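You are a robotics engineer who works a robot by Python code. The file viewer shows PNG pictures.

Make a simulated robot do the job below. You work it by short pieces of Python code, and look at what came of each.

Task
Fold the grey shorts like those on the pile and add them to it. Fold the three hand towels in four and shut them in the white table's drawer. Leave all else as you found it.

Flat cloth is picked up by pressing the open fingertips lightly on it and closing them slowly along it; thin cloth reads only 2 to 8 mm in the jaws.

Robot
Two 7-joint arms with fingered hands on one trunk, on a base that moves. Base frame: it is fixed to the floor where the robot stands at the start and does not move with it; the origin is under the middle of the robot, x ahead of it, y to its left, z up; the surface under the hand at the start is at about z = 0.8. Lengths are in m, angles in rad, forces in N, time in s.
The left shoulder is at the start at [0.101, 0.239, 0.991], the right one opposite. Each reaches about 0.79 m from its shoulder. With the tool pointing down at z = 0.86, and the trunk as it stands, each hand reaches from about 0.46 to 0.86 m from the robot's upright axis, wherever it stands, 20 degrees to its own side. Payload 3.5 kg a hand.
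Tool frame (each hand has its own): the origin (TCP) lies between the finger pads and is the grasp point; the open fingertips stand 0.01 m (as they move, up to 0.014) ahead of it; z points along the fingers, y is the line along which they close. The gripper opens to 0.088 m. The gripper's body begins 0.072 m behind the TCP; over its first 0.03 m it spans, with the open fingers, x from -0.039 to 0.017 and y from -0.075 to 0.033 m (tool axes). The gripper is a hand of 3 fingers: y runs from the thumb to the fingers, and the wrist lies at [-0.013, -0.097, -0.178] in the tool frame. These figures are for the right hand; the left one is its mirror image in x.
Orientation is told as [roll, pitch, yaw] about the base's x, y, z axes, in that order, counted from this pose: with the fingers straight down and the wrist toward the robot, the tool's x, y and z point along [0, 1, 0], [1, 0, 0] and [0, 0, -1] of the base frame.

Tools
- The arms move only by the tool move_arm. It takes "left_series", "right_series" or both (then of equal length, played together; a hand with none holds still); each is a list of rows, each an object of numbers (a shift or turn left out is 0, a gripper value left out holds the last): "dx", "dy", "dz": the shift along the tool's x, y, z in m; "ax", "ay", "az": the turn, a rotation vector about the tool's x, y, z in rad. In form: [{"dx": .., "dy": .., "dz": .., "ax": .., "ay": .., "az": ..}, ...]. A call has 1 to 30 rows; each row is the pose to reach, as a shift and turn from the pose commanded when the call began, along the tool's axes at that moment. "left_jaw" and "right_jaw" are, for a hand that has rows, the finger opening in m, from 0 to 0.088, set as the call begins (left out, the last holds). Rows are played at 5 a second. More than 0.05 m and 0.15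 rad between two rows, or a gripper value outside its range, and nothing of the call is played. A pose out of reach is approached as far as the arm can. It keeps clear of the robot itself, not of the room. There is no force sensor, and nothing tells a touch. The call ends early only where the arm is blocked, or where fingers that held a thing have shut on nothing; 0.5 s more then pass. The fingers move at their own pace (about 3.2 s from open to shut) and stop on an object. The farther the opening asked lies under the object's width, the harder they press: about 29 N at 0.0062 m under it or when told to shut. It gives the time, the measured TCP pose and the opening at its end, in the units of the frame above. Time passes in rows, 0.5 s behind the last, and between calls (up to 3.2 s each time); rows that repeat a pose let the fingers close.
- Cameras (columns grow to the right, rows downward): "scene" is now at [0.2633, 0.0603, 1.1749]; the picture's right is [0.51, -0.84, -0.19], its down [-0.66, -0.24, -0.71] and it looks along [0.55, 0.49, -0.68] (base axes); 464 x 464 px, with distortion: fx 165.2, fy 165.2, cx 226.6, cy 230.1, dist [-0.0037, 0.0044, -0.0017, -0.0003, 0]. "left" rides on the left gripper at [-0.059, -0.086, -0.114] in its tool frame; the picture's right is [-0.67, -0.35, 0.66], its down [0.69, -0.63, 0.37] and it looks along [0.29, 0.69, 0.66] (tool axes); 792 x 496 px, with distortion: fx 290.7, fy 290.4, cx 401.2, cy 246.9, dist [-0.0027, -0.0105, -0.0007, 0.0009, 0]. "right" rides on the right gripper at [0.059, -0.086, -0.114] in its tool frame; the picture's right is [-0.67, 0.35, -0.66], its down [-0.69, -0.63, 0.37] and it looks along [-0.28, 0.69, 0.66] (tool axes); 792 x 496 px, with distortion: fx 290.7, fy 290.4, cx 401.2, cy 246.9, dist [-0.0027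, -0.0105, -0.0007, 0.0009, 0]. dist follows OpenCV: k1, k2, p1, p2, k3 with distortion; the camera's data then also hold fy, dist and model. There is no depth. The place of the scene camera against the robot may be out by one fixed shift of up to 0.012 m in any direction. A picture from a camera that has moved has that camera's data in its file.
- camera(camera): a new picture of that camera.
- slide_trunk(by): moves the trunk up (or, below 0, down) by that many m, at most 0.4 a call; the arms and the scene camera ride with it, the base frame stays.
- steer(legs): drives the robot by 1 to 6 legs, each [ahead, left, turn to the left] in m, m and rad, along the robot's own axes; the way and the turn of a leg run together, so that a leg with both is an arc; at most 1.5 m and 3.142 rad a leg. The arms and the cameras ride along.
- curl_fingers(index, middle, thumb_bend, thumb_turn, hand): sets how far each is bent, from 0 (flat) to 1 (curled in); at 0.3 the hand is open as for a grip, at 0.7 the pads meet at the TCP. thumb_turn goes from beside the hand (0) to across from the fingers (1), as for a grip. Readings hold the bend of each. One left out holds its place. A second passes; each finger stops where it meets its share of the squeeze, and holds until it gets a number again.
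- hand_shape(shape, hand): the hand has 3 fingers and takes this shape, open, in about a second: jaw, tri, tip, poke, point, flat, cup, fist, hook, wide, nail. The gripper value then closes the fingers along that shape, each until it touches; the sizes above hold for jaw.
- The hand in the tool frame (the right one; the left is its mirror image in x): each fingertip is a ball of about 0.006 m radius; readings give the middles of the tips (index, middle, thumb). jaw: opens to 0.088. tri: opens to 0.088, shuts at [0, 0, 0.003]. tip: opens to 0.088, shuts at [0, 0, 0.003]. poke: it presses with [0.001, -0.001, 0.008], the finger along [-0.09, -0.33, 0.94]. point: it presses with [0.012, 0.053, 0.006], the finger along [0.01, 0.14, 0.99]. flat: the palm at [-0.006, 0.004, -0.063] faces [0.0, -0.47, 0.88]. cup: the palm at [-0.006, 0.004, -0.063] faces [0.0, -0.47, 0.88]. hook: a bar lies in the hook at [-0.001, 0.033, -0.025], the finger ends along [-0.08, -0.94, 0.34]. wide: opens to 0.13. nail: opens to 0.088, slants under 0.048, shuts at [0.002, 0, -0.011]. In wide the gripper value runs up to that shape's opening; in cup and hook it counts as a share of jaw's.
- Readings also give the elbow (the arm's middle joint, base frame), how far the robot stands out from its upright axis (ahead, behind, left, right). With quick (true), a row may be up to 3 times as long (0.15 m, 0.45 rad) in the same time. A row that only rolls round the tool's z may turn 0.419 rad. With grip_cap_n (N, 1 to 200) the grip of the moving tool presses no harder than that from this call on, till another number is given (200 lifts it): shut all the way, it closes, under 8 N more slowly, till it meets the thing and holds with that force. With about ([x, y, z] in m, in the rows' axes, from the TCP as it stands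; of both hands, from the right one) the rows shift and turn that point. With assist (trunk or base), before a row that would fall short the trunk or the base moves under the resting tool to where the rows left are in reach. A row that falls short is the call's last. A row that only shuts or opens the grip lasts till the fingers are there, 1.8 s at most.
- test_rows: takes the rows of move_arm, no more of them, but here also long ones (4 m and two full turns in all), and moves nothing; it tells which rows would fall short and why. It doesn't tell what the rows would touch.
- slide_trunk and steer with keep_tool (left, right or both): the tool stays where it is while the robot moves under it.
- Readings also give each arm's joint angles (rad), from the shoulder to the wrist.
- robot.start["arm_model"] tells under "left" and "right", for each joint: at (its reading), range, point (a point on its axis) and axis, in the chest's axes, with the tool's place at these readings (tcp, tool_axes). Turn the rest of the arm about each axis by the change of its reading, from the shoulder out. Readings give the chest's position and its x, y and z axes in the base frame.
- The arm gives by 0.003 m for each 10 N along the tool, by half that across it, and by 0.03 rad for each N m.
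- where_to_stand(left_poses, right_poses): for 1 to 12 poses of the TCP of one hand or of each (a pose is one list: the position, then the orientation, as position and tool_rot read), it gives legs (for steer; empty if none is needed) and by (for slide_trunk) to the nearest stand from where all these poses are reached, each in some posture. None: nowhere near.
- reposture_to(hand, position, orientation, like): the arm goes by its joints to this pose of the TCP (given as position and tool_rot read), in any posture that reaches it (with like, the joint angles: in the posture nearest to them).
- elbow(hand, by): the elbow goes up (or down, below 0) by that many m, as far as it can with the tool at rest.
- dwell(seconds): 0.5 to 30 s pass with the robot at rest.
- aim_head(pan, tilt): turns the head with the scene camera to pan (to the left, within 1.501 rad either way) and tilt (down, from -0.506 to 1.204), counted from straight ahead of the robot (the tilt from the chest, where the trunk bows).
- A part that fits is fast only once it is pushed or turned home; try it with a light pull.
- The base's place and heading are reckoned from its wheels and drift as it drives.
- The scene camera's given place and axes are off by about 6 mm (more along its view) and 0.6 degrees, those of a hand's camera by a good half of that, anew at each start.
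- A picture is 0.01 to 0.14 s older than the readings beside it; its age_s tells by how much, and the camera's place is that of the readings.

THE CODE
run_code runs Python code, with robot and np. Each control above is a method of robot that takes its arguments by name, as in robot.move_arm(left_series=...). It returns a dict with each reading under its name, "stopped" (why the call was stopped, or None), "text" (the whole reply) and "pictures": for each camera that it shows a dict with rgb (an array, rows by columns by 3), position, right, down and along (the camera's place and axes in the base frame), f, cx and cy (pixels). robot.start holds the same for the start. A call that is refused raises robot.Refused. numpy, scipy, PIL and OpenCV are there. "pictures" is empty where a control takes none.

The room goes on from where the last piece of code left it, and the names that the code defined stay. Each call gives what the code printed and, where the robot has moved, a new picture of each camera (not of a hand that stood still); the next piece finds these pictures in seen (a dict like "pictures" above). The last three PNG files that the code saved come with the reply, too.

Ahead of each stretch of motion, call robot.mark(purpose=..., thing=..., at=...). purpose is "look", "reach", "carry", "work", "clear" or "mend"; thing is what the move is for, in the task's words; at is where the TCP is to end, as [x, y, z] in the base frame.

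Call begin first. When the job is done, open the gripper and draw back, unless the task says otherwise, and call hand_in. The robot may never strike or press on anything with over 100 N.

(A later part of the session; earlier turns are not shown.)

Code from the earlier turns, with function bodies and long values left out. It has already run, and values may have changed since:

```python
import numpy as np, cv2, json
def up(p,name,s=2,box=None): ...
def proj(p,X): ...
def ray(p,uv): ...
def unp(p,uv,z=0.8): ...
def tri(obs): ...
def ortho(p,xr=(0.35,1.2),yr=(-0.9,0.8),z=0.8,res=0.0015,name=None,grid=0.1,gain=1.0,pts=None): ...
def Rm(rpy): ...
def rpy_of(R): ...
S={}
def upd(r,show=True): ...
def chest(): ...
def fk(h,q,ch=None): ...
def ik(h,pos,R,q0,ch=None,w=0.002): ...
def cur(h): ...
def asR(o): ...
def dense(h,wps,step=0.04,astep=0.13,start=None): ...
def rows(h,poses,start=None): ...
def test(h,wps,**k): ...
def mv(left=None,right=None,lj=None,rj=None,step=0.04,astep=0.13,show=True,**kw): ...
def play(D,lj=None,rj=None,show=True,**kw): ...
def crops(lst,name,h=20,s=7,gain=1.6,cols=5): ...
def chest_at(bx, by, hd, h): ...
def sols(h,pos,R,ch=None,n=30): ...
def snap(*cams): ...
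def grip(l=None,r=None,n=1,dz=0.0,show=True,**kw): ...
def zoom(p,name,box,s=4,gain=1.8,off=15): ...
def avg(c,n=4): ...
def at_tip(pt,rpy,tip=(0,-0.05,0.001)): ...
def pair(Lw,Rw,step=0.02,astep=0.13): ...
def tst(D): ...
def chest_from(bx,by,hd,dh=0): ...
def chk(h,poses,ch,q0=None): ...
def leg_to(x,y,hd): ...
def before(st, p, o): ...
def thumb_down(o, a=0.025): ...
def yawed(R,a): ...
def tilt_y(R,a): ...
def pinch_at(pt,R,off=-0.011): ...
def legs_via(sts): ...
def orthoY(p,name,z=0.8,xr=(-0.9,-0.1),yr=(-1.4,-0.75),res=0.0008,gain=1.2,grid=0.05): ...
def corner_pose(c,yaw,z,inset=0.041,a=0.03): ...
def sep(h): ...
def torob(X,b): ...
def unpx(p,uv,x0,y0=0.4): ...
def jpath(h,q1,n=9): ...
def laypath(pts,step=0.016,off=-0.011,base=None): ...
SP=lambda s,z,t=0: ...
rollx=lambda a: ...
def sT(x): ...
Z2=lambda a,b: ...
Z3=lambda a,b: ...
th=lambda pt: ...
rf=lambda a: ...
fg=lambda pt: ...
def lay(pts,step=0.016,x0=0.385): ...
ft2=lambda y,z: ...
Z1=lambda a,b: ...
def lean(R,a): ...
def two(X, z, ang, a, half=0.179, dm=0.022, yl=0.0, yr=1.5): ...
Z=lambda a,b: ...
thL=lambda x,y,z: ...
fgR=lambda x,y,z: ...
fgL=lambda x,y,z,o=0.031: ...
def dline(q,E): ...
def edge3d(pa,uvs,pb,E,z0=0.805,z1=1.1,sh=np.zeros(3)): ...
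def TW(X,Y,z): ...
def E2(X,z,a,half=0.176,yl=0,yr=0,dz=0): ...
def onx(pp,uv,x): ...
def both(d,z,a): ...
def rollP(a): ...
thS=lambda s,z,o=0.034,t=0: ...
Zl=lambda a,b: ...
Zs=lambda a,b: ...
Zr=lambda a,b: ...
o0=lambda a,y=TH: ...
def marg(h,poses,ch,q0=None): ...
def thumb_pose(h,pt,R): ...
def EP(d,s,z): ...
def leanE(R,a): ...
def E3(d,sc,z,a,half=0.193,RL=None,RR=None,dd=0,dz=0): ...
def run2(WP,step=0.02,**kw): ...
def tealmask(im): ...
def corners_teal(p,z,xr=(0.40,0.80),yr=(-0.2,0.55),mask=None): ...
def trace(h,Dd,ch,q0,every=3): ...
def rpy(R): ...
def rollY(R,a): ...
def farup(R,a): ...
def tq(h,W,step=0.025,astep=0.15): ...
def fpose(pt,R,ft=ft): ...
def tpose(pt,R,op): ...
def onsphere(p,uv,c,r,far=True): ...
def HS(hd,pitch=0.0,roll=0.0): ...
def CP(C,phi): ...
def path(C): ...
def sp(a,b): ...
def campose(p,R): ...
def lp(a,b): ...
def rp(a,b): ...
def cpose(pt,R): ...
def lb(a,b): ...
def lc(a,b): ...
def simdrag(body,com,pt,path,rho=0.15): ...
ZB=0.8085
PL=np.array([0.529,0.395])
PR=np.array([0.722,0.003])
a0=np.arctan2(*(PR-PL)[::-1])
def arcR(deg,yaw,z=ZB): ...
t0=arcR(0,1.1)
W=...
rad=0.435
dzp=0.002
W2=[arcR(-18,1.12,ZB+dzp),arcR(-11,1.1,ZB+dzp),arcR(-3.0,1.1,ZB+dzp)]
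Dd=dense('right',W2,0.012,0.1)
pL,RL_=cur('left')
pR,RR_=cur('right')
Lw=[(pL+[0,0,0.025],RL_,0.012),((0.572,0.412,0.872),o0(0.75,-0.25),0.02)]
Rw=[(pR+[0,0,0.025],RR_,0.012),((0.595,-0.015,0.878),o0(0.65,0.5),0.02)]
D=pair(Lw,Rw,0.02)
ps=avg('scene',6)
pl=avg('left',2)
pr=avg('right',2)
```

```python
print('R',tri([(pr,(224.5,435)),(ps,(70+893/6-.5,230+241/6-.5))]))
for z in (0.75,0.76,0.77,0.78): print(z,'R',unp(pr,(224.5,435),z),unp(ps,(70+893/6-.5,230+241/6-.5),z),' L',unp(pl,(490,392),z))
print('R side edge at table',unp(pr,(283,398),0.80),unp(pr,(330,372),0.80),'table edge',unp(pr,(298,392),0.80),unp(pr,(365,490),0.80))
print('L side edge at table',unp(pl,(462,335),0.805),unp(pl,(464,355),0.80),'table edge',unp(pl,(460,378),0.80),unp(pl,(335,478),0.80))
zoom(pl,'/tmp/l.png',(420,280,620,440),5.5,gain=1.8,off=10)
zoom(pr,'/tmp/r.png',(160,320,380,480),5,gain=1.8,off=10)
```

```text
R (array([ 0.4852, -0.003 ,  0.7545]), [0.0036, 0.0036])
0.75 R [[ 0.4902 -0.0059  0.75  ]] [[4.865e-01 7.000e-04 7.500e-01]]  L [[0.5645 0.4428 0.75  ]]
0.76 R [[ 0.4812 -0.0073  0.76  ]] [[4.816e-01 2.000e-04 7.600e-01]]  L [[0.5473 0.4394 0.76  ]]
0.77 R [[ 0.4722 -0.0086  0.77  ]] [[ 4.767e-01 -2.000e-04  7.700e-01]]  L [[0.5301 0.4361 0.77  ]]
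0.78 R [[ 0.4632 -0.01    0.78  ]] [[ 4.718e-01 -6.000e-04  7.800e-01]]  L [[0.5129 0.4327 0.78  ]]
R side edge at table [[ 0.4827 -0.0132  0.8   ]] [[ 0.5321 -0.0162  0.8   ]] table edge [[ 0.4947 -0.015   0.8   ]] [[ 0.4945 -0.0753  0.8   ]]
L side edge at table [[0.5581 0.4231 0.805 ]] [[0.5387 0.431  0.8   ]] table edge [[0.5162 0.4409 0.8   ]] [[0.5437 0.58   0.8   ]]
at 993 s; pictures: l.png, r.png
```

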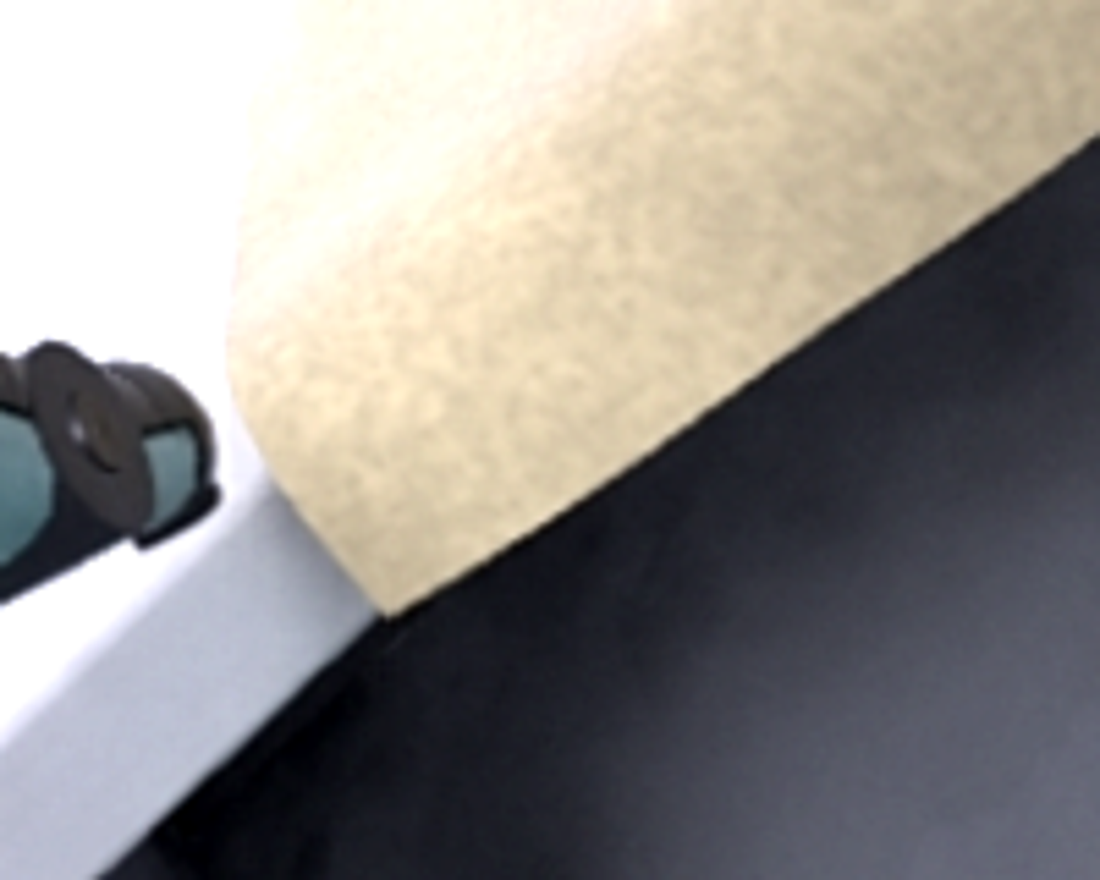

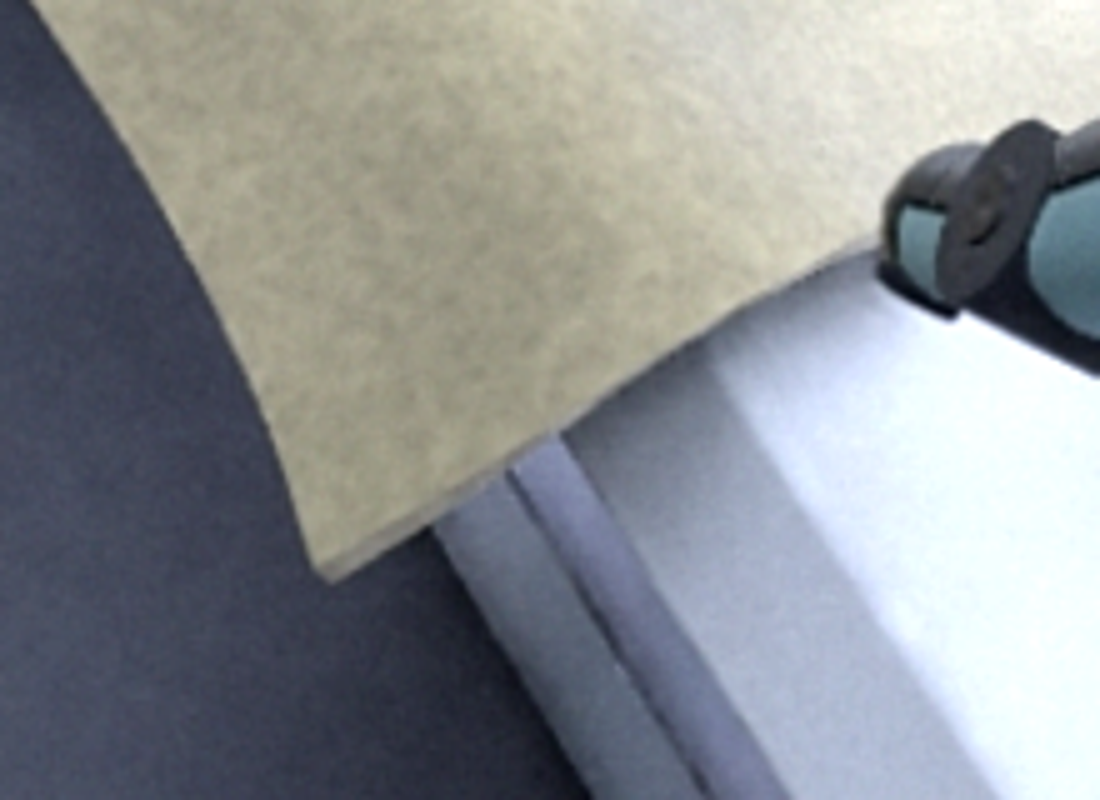

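```python
RL=o0(1.0,-0.32);RR=o0(1.0,0.24);op=0.064
Lw=[tpose((0.468,0.42,0.80),o0(0.9,-0.3),op)+(0.02,),tpose((0.474,0.418,0.762),RL,op)+(0.016,),tpose((0.509,0.412,0.764),RL,op)+(0.011,),tpose((0.509,0.412,0.786),RL,op)+(0.009,),tpose((0.509,0.412,0.803),RL,op)+(0.009,)]
Rw=[tpose((0.445,-0.005,0.81),o0(0.88,0.35),op),tpose((0.446,0.002,0.753),RR,op),tpose((0.484,0.010,0.755),RR,op),tpose((0.482,0.010,0.785),RR,op),tpose((0.477,0.010,0.803),RR,op)]
D=pair(Lw,Rw,0.02,0.12)
trace('left',D['left'],None,S['left_joint angles'],0);trace('right',D['right'],None,S['right_joint angles'],4)
if tst(D): play(D,lj=op,rj=op)
pl=avg('left',2);pr=avg('right',2)
zoom(pl,'/tmp/l.png',(300,200,600,440),3.5,gain=1.6,off=0)
zoom(pr,'/tmp/r.png',(192,200,492,440),3.5,gain=1.6,off=0)
```

```text
min marg 0.73 maxerr 0.000
   [ 0.484 -0.007  0.864] 0.0 m0.47 [ 1.01  0.63 -1.56  2.05 -0.15 -1.44  2.12] [ 0.33 -0.38  1.01]
   [0.465 0.005 0.814] 0.0 m0.67 [ 0.8   0.42 -1.61  1.77 -0.49 -1.66  2.33] [ 0.29 -0.34  0.93]
   [0.483 0.01  0.787] 0.0 m0.56 [ 0.77  0.32 -1.6   1.55 -0.57 -1.67  2.45] [ 0.28 -0.31  0.92]
   [0.501 0.014 0.803] 0.0 m0.59 [ 0.82  0.33 -1.58  1.57 -0.54 -1.64  2.42] [ 0.29 -0.31  0.93]
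   [0.497 0.014 0.83 ] 0.0 m0.66 [ 0.83  0.36 -1.55  1.68 -0.49 -1.67  2.34] [ 0.3  -0.32  0.94]
   [0.495 0.014 0.836] 0.0 m0.67 [ 0.83  0.37 -1.55  1.71 -0.48 -1.68  2.33] [ 0.3  -0.32  0.94]
min marg 0.47 maxerr 0.000
t 997.2 stopped None
  left [0.5264, 0.4058, 0.8367] [-0.005, -0.998, -0.313] gap 0.0623 q [-0.106, 0.803, 0.024, 1.487, -0.237, 0.616, 0.709] elb [0.07, 0.433, 0.948]
  right [0.4956, 0.0141, 0.8364] [0.003, -1.002, 0.239] gap 0.0637 q [0.817, 0.375, -1.534, 1.721, -0.504, -1.67, 2.313] elb [0.294, -0.323, 0.935]
  base [0.0391, -0.025, -0.016] trunk [-0.237, 0.217] chest [0.0522, -0.0233, 1.1603] [0.9916, -0.0168, -0.1279] out [0.51, 0.26, 0.57, 0.35]
at 997 s; pictures: scene, right, left, l.png, r.png
```

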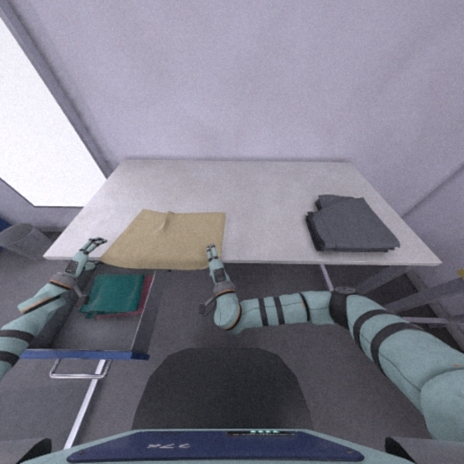

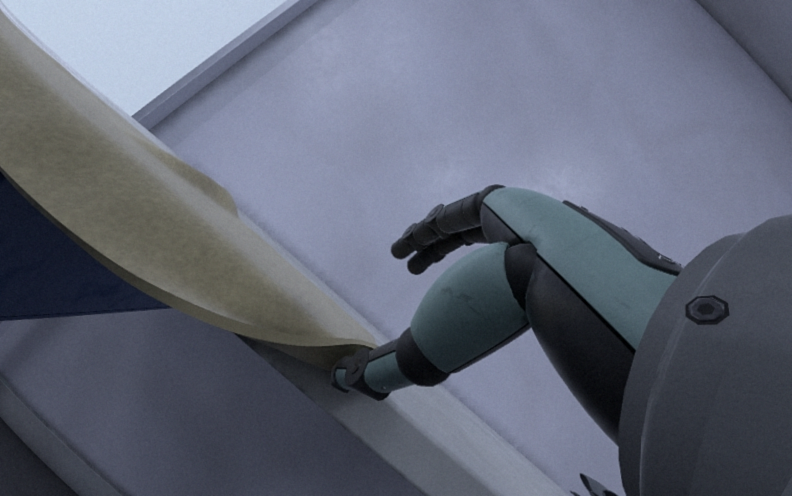

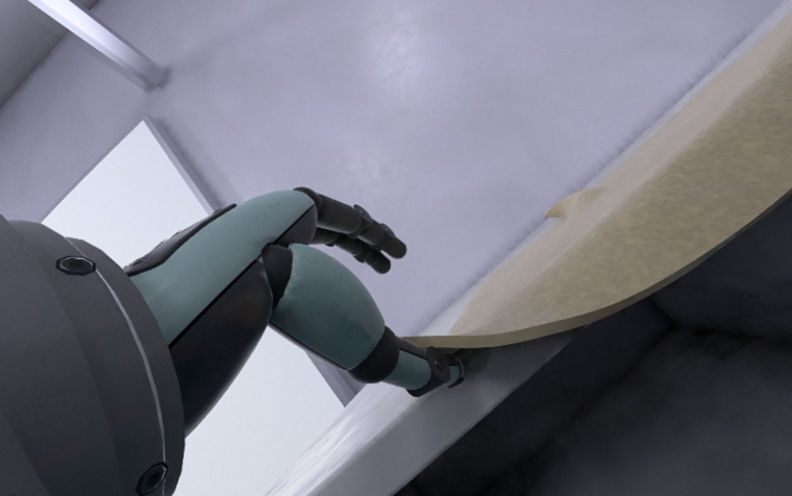

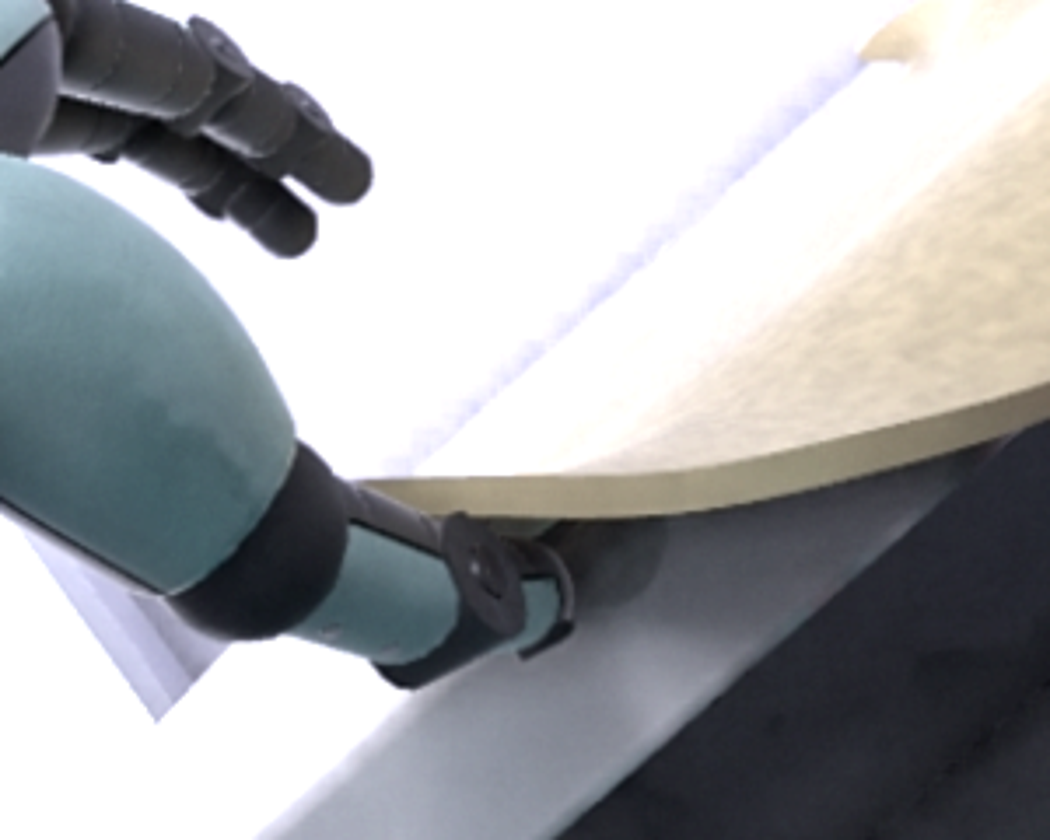

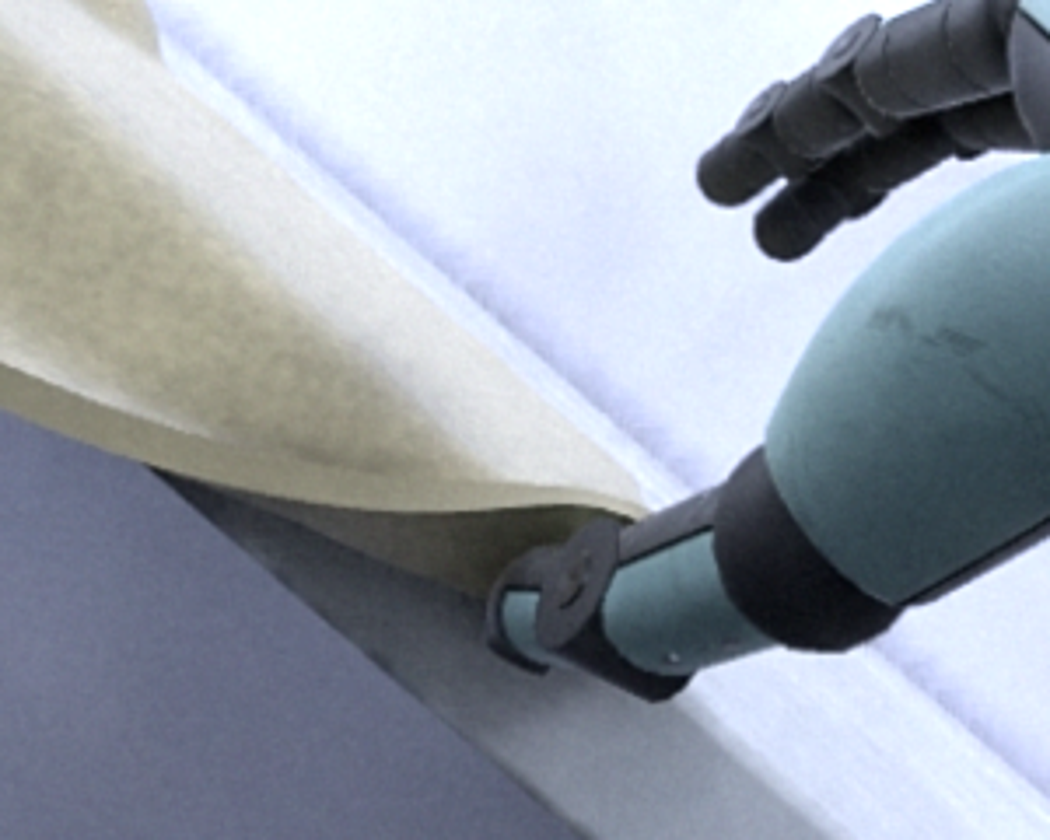

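```python
pL,_=cur('left');pR,_=cur('right')
tl=tpose((0.510,0.412,0.811),RL,0.004)[0];tr=tpose((0.483,0.0105,0.811),RR,0.004)[0]
n=13
D={'left':[(pL+(tl-pL)*(i+1)/n,RL) for i in range(n)],'right':[(pR+(tr-pR)*(i+1)/n,RR) for i in range(n)]}
play(D,lj=0.0,rj=0.0);print(sep('left'),sep('right'))
pl=avg('left',2);pr=avg('right',2)
zoom(pl,'/tmp/l.png',(300,200,600,440),3.5,gain=1.6,off=0)
zoom(pr,'/tmp/r.png',(192,200,492,440),3.5,gain=1.6,off=0)
```

```text
t 1000.3 stopped None
  left [0.5117, 0.4109, 0.8194] [0.01, -1.004, -0.326] gap 0.0 q [-0.127, 0.775, 0.03, 1.443, -0.258, 0.696, 0.649] elb [0.062, 0.427, 0.944]
  right [0.4841, 0.0118, 0.8196] [0.003, -1.002, 0.239] gap 0.0 q [0.777, 0.365, -1.553, 1.691, -0.55, -1.674, 2.342] elb [0.284, -0.322, 0.927]
  base [0.0391, -0.025, -0.016] trunk [-0.237, 0.217] chest [0.052, -0.0234, 1.1603] [0.9917, -0.0168, -0.1277] out [0.48, 0.26, 0.58, 0.35]
(0.0115, -0.0041) (0.0103, -0.0038)
at 1000 s; pictures: scene, right, left, l.png, r.png
```

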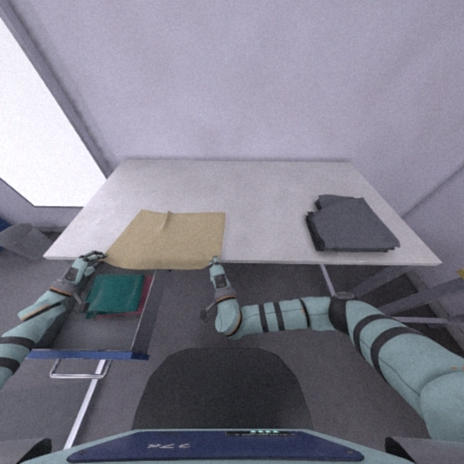

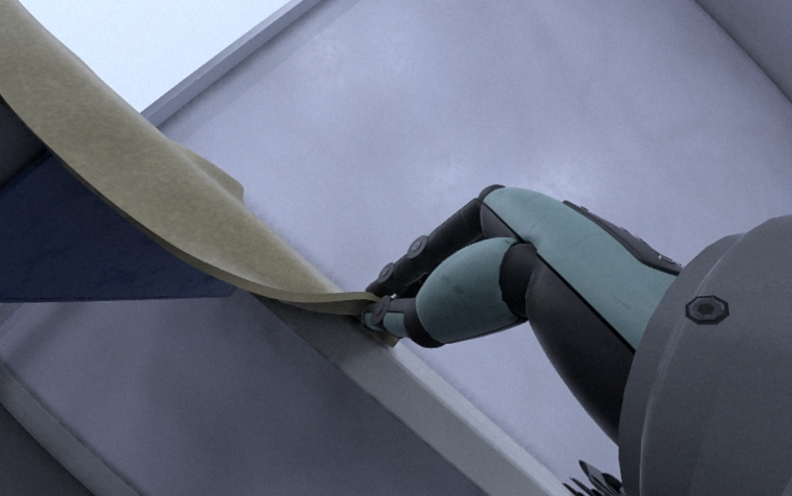

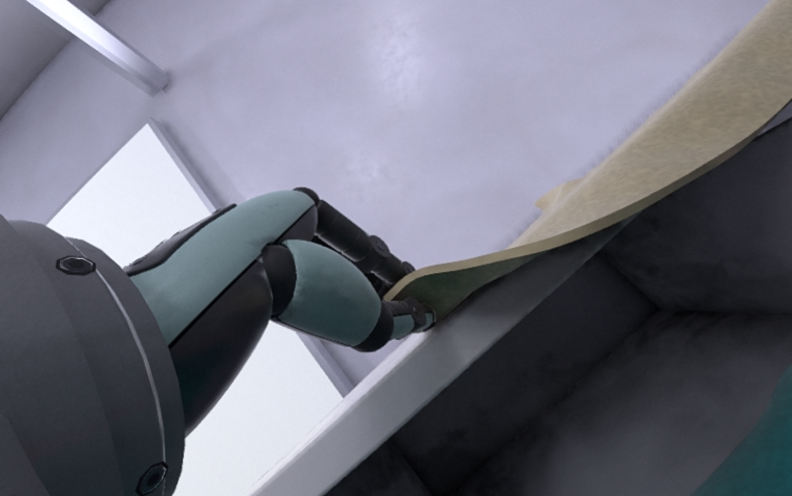

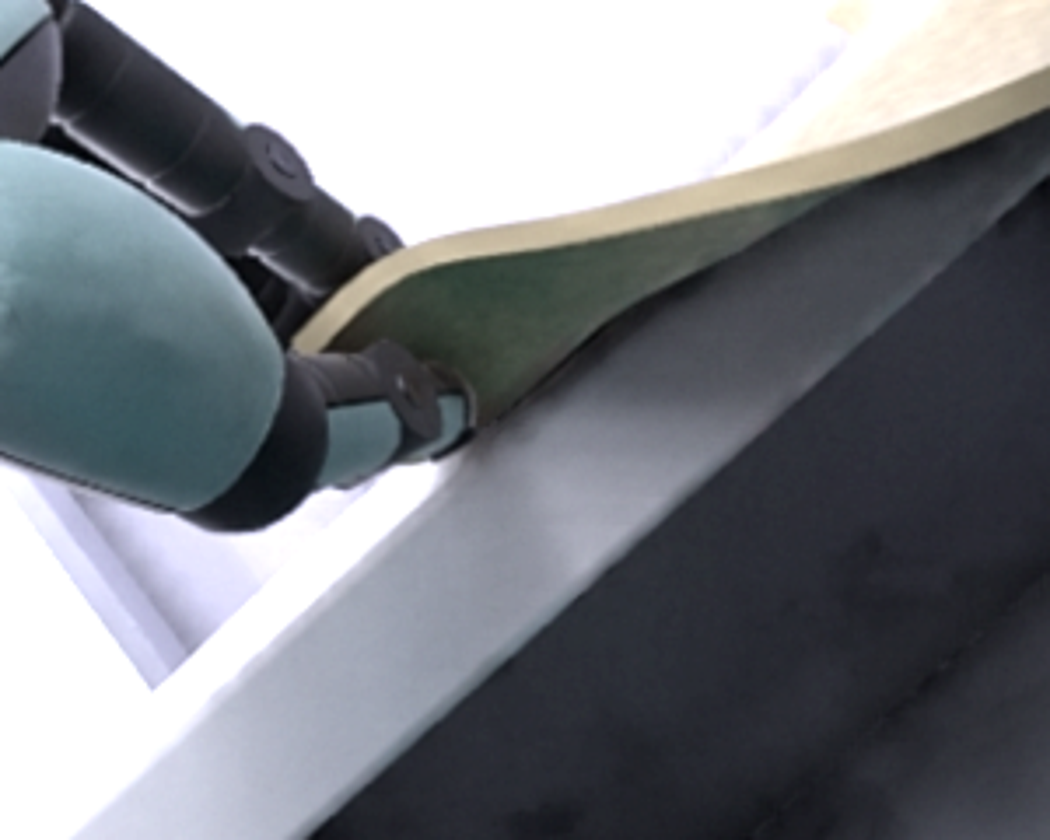

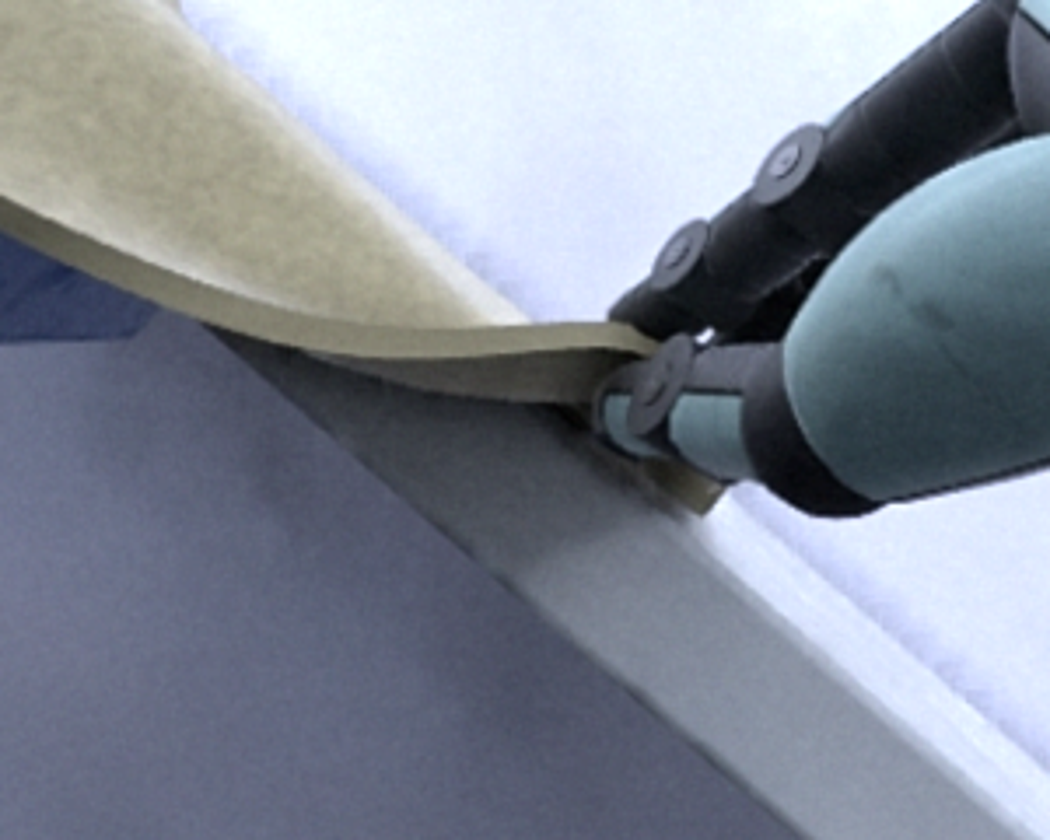

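```python
print(S['time_s'],sep('left'),sep('right'))
def intool(h,p,uv,y0):
    P,R=cur(h);o=R.T@(p['position']-P);d=R.T@ray(p,uv)[0];t=(y0-o[1])/d[1];return (o+t*d).round(4)
for q_ in [(650,345),(615,333),(560,333)]: print('R hem',[intool('right',pr,(192+q_[0]/3.5,200+q_[1]/3.5),y0).tolist() for y0 in (-0.004,-0.008)])
print('R side',intool('right',pr,(192+708/3.5,200+512/3.5),-0.004))
for q_ in [(300,345),(350,300),(420,258)]: print('L hem',[intool('left',pl,(300+q_[0]/3.5,200+q_[1]/3.5),y0).tolist() for y0 in (-0.004,0.0)])
print(S['right_fingertips'],S['left_fingertips'])
```

```text
1000.3 (0.0115, -0.0041) (0.0103, -0.0038)
R hem [[0.0068, -0.004, 0.0014], [0.0094, -0.008, -0.0042]]
R hem [[0.011, -0.004, 0.0051], [0.0134, -0.008, -0.0007]]
R hem [[0.0149, -0.004, 0.0148], [0.0171, -0.008, 0.0085]]
R side [-0.0287 -0.004   0.0258]
L hem [[0.0031, -0.004, -0.021], [0.006, 0.0, -0.0164]]
L hem [[-0.0064, -0.004, -0.0206], [-0.0039, 0.0, -0.0159]]
L hem [[-0.0165, -0.004, -0.0169], [-0.0145, 0.0, -0.0121]]
[[0.0043, 0.0024, 0.003], [-0.0096, 0.0003, 0.0031], [0.0004, -0.009, 0.0024]] [[-0.0045, 0.003, 0.0038], [0.0103, 0.0003, 0.004], [0.0001, -0.0098, 0.0035]]
at 1000 s; pictures: none, as the robot has not moved
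```

```python
robot.mark(purpose='mend',thing='beige hand towel',at=[0.487,0.011,0.819])
pR,_=cur('right');fw=np.array([np.cos(0.1),np.sin(0.1),0])
play({'right':dense('right',[(pR-0.017*fw,RR,0.006)])},show=False)
th=np.array([0.465,0.009,0.803])
n=5;p1=cur('right')[0];t1=tpose(th,RR,0.026)[0]
Dd=[(p1+(t1-p1)*(i+1)/n,RR) for i in range(n)]
Dd+=dense('right',[tpose((0.474,0.010,0.795),RR,0.026)+(0.006,),tpose((0.483,0.0105,0.797),RR,0.026)+(0.005,),tpose((0.484,0.0105,0.805),RR,0.026)+(0.005,)],start=Dd[-1])
play({'right':Dd},rj=0.026,show=False)
pr=avg('right',2);zoom(pr,'/tmp/r.png',(192,200,492,440),3.5,gain=1.6,off=0)
print(cur('right')[0])
```

```text
[0.4916 0.0129 0.8229]
at 1004 s; pictures: scene, right, r.png
```

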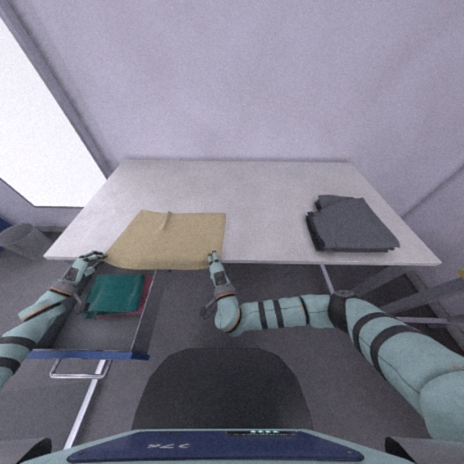

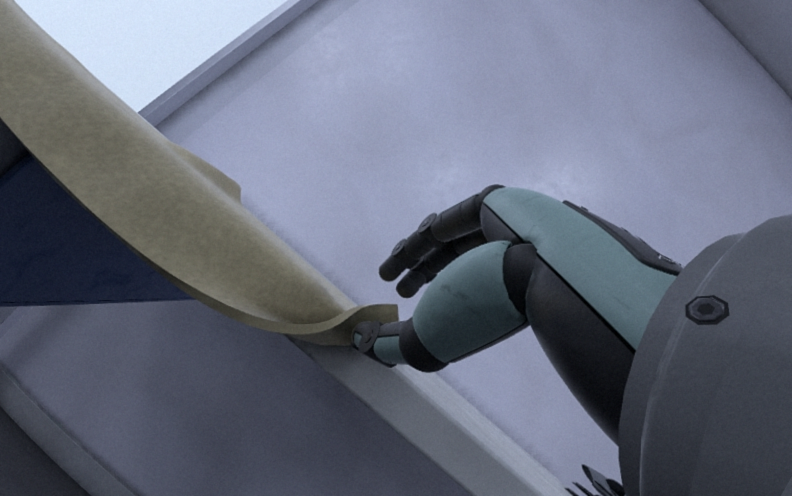

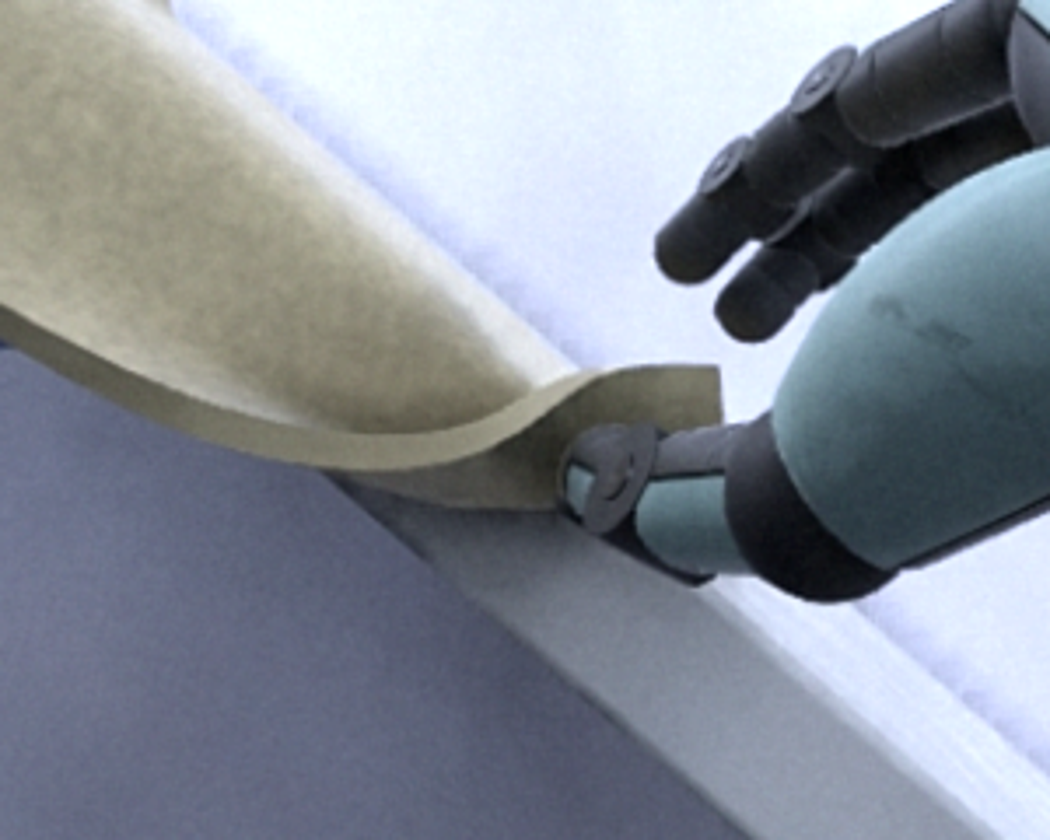

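```python
P,R=cur('right');o=R.T@(pr['position']-P)
for nm,q_ in [('corner',(718,367)),('hem',(640,370)),('hem',(570,388)),('hem',(480,432)),('hem',(380,452)),('side',(720,425))]:
    d=R.T@ray(pr,(192+q_[0]/3.5,200+q_[1]/3.5))[0]
    print(nm,[(o+(x0-o[0])/d[0]*d).round(3).tolist() for x0 in (0.02,0.01,0.0,-0.01,-0.02)])
print(S['right_fingertips'])
ps=avg('scene',10);zoom(ps,'/tmp/s.png',(195,240,235,280),24,gain=1.7,off=10)
print(unp(ps,(222,262),0.81))
```

```text
corner [[0.02, -0.033, -0.044], [0.01, -0.019, -0.026], [0.0, -0.005, -0.008], [-0.01, 0.008, 0.01], [-0.02, 0.022, 0.028]]
hem [[0.02, -0.029, -0.029], [0.01, -0.014, -0.007], [0.0, 0.001, 0.015], [-0.01, 0.016, 0.037], [-0.02, 0.031, 0.059]]
hem [[0.02, -0.027, -0.014], [0.01, -0.012, 0.012], [0.0, 0.004, 0.038], [-0.01, 0.019, 0.064], [-0.02, 0.034, 0.089]]
hem [[0.02, -0.029, 0.006], [0.01, -0.014, 0.037], [0.0, 0.001, 0.067], [-0.01, 0.016, 0.098], [-0.02, 0.031, 0.129]]
hem [[0.02, -0.024, 0.043], [0.01, -0.008, 0.083], [-0.0, 0.008, 0.123], [-0.01, 0.024, 0.164], [-0.02, 0.041, 0.204]]
side [[0.02, -0.041, -0.048], [0.01, -0.029, -0.032], [0.0, -0.017, -0.015], [-0.01, -0.005, 0.002], [-0.02, 0.006, 0.019]]
[[0.005, 0.0189, 0.0026], [-0.0092, 0.0187, 0.003], [-0.0001, -0.0207, 0.0037]]
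[[ 0.4878 -0.0149  0.81  ]]
at 1004 s; pictures: s.png
```

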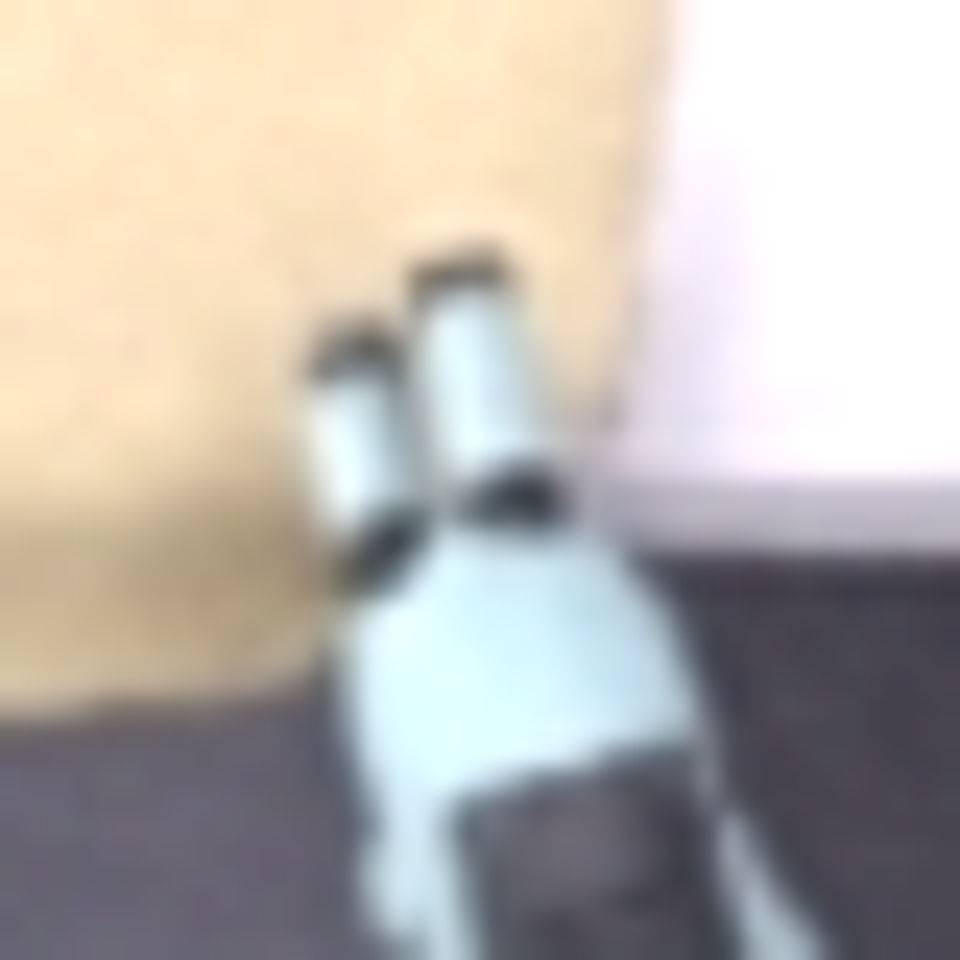

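```python
W=[tpose((0.466,0.009,0.80),RR,0.04)+(0.007,),tpose((0.452,0.008,0.78),RR,0.055)+(0.009,),tpose((0.448,0.008,0.748),RR,0.07)+(0.01,)]
Dd=dense('right',W,0.01)
play({'right':Dd},rj=0.07,show=False);print(cur('right')[0])
pr=avg('right',3);zoom(pr,'/tmp/r.png',(150,150,492,440),3.2,gain=1.6,off=0)
ps=avg('scene',10);zoom(ps,'/tmp/s.png',(195,240,235,280),24,gain=1.7,off=10)
```

```text
[0.4674 0.0127 0.7834]
at 1007 s; pictures: scene, right, r.png, s.png
```

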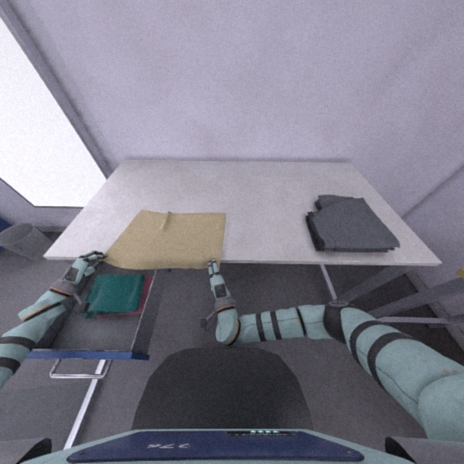

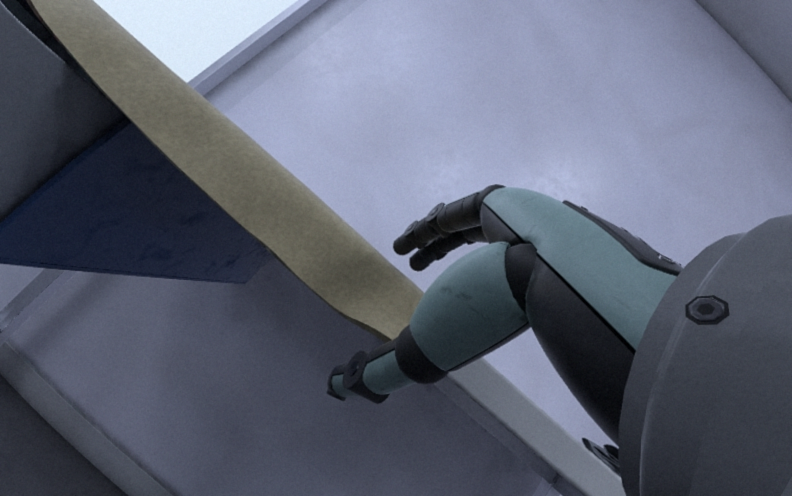

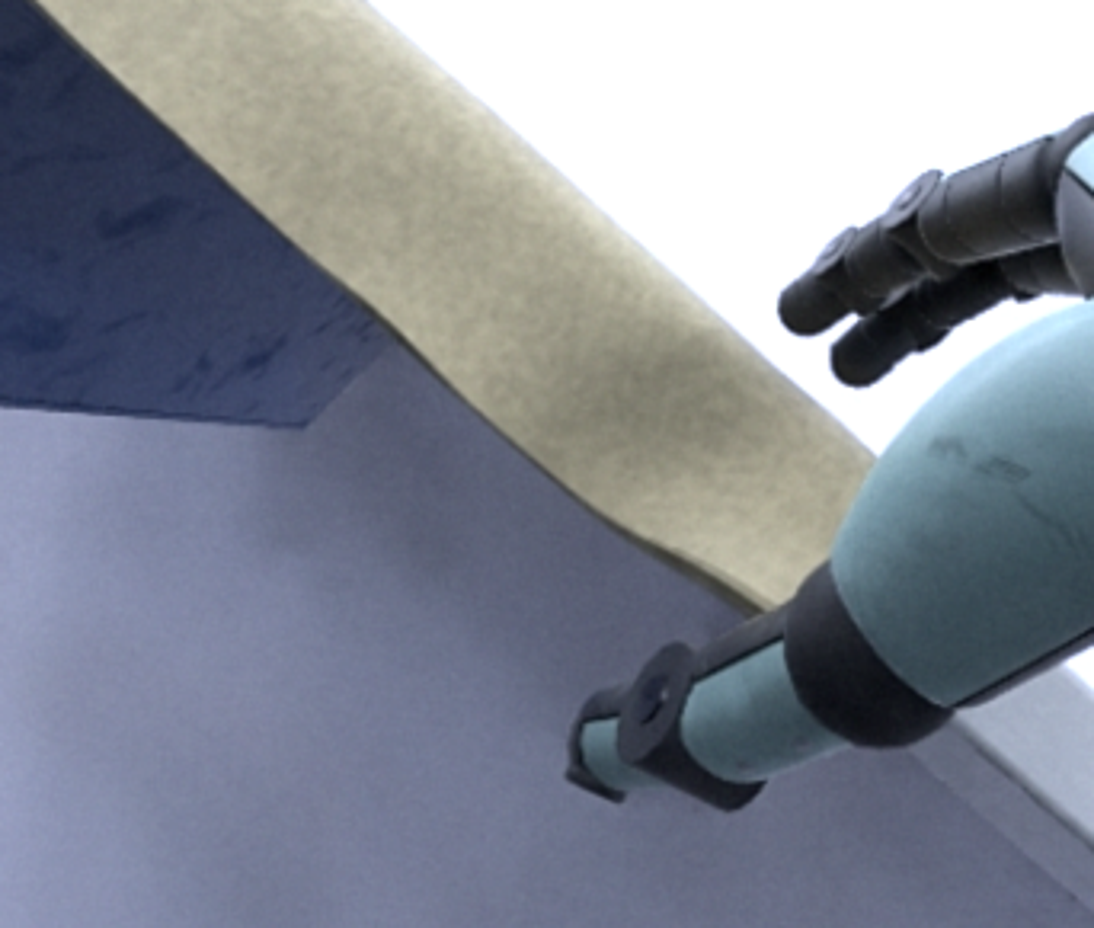

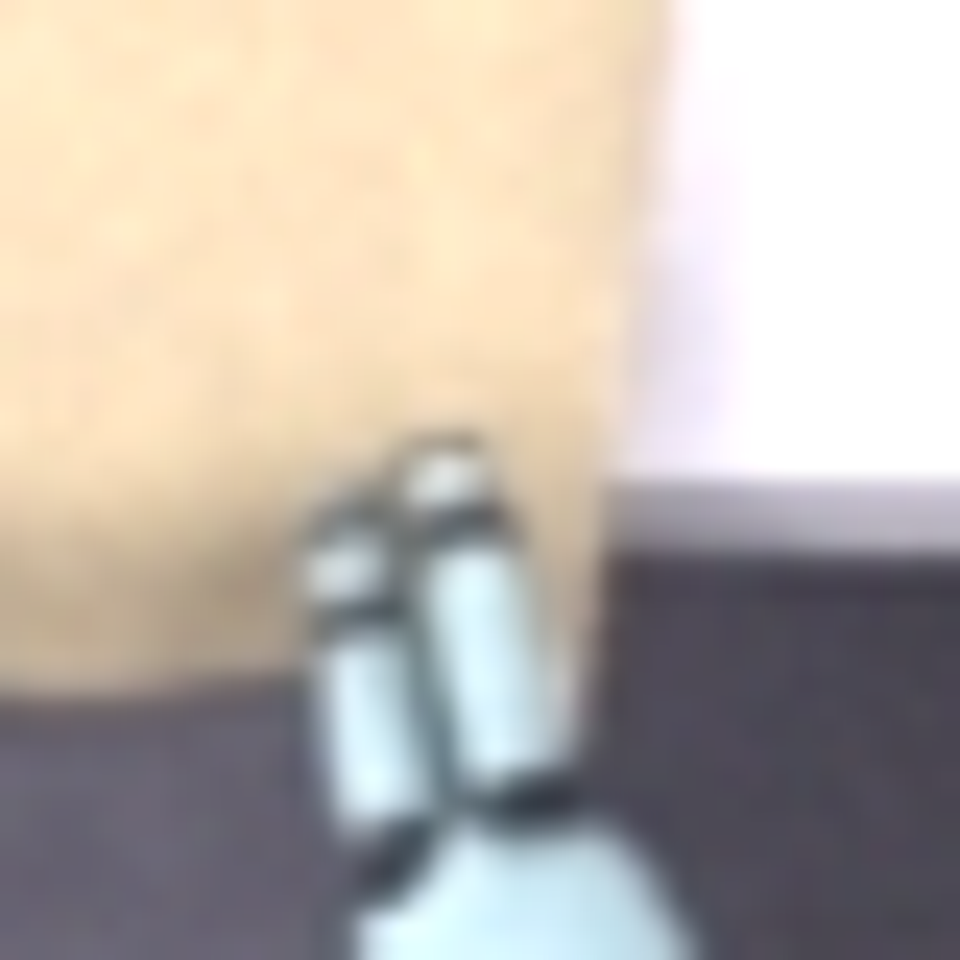

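```python
for q_ in [(760,610),(680,565),(600,515),(450,390)]:
    d=ray(pr,(150+q_[0]/3.2,150+q_[1]/3.2))[0];o=pr['position']
    print([(o+(x0-o[0])/d[0]*d).round(3).tolist() for x0 in (0.47,0.48,0.49)])
for q_ in [(575,745),(300,680),(100,700)]:
    print([ (unp(ps,(195+q_[0]/24-.5,240+q_[1]/24-.5),z)[0]-[0.004,0.007,0]).round(3).tolist() for z in (0.76,0.765,0.77)])
print('table top edge',unp(ps,(195+800/24-.5,240+485/24-.5),0.80),'bottom',unp(ps,(195+800/24-.5,240+555/24-.5),0.77))
for q_ in [(1090,715),(1090,840),(960,722)]:
    d=ray(pr,(150+q_[0]/3.2,150+q_[1]/3.2))[0];o=pr['position'];print('face',(o+(0.494-o[0])/d[0]*d).round(3))
```

```text
[[0.47, 0.0, 0.767], [0.48, -0.002, 0.767], [0.49, -0.005, 0.766]]
[[0.47, 0.015, 0.764], [0.48, 0.013, 0.763], [0.49, 0.012, 0.763]]
[[0.47, 0.03, 0.762], [0.48, 0.029, 0.761], [0.49, 0.029, 0.76]]
[[0.47, 0.061, 0.761], [0.48, 0.062, 0.76], [0.49, 0.064, 0.759]]
[[0.474, -0.007, 0.76], [0.472, -0.007, 0.765], [0.47, -0.008, 0.77]]
[[0.487, 0.038, 0.76], [0.484, 0.037, 0.765], [0.482, 0.036, 0.77]]
[[0.484, 0.07, 0.76], [0.481, 0.069, 0.765], [0.479, 0.068, 0.77]]
table top edge [[ 0.5025 -0.0366  0.8   ]] bottom [[ 0.5065 -0.0369  0.77  ]]
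face [ 0.494 -0.07   0.793]
face [ 0.494 -0.085  0.775]
face [ 0.494 -0.05   0.775]
at 1007 s; pictures: none, as the robot has not moved
```

```python
op=0.08
W=[tpose((0.452,0.008,0.744),RR,op)+(0.004,),tpose((0.499,0.012,0.745),RR,op)+(0.01,),tpose((0.500,0.012,0.757),RR,op)+(0.004,),tpose((0.484,0.011,0.761),RR,op)+(0.006,),tpose((0.482,0.011,0.785),RR,op)+(0.009,),tpose((0.478,0.011,0.803),RR,op)+(0.009,)]
Dd=dense('right',W,0.01)
if tst({'right':Dd}): play({'right':Dd},rj=op,show=False)
print(cur('right')[0],Dd[-1][0].round(4))
pr=avg('right',3);zoom(pr,'/tmp/r.png',(192,200,492,440),3.5,gain=1.6,off=0)
```

```text
[0.5005 0.0162 0.8438] [0.5002 0.0164 0.8432]
at 1011 s; pictures: scene, right, r.png
```

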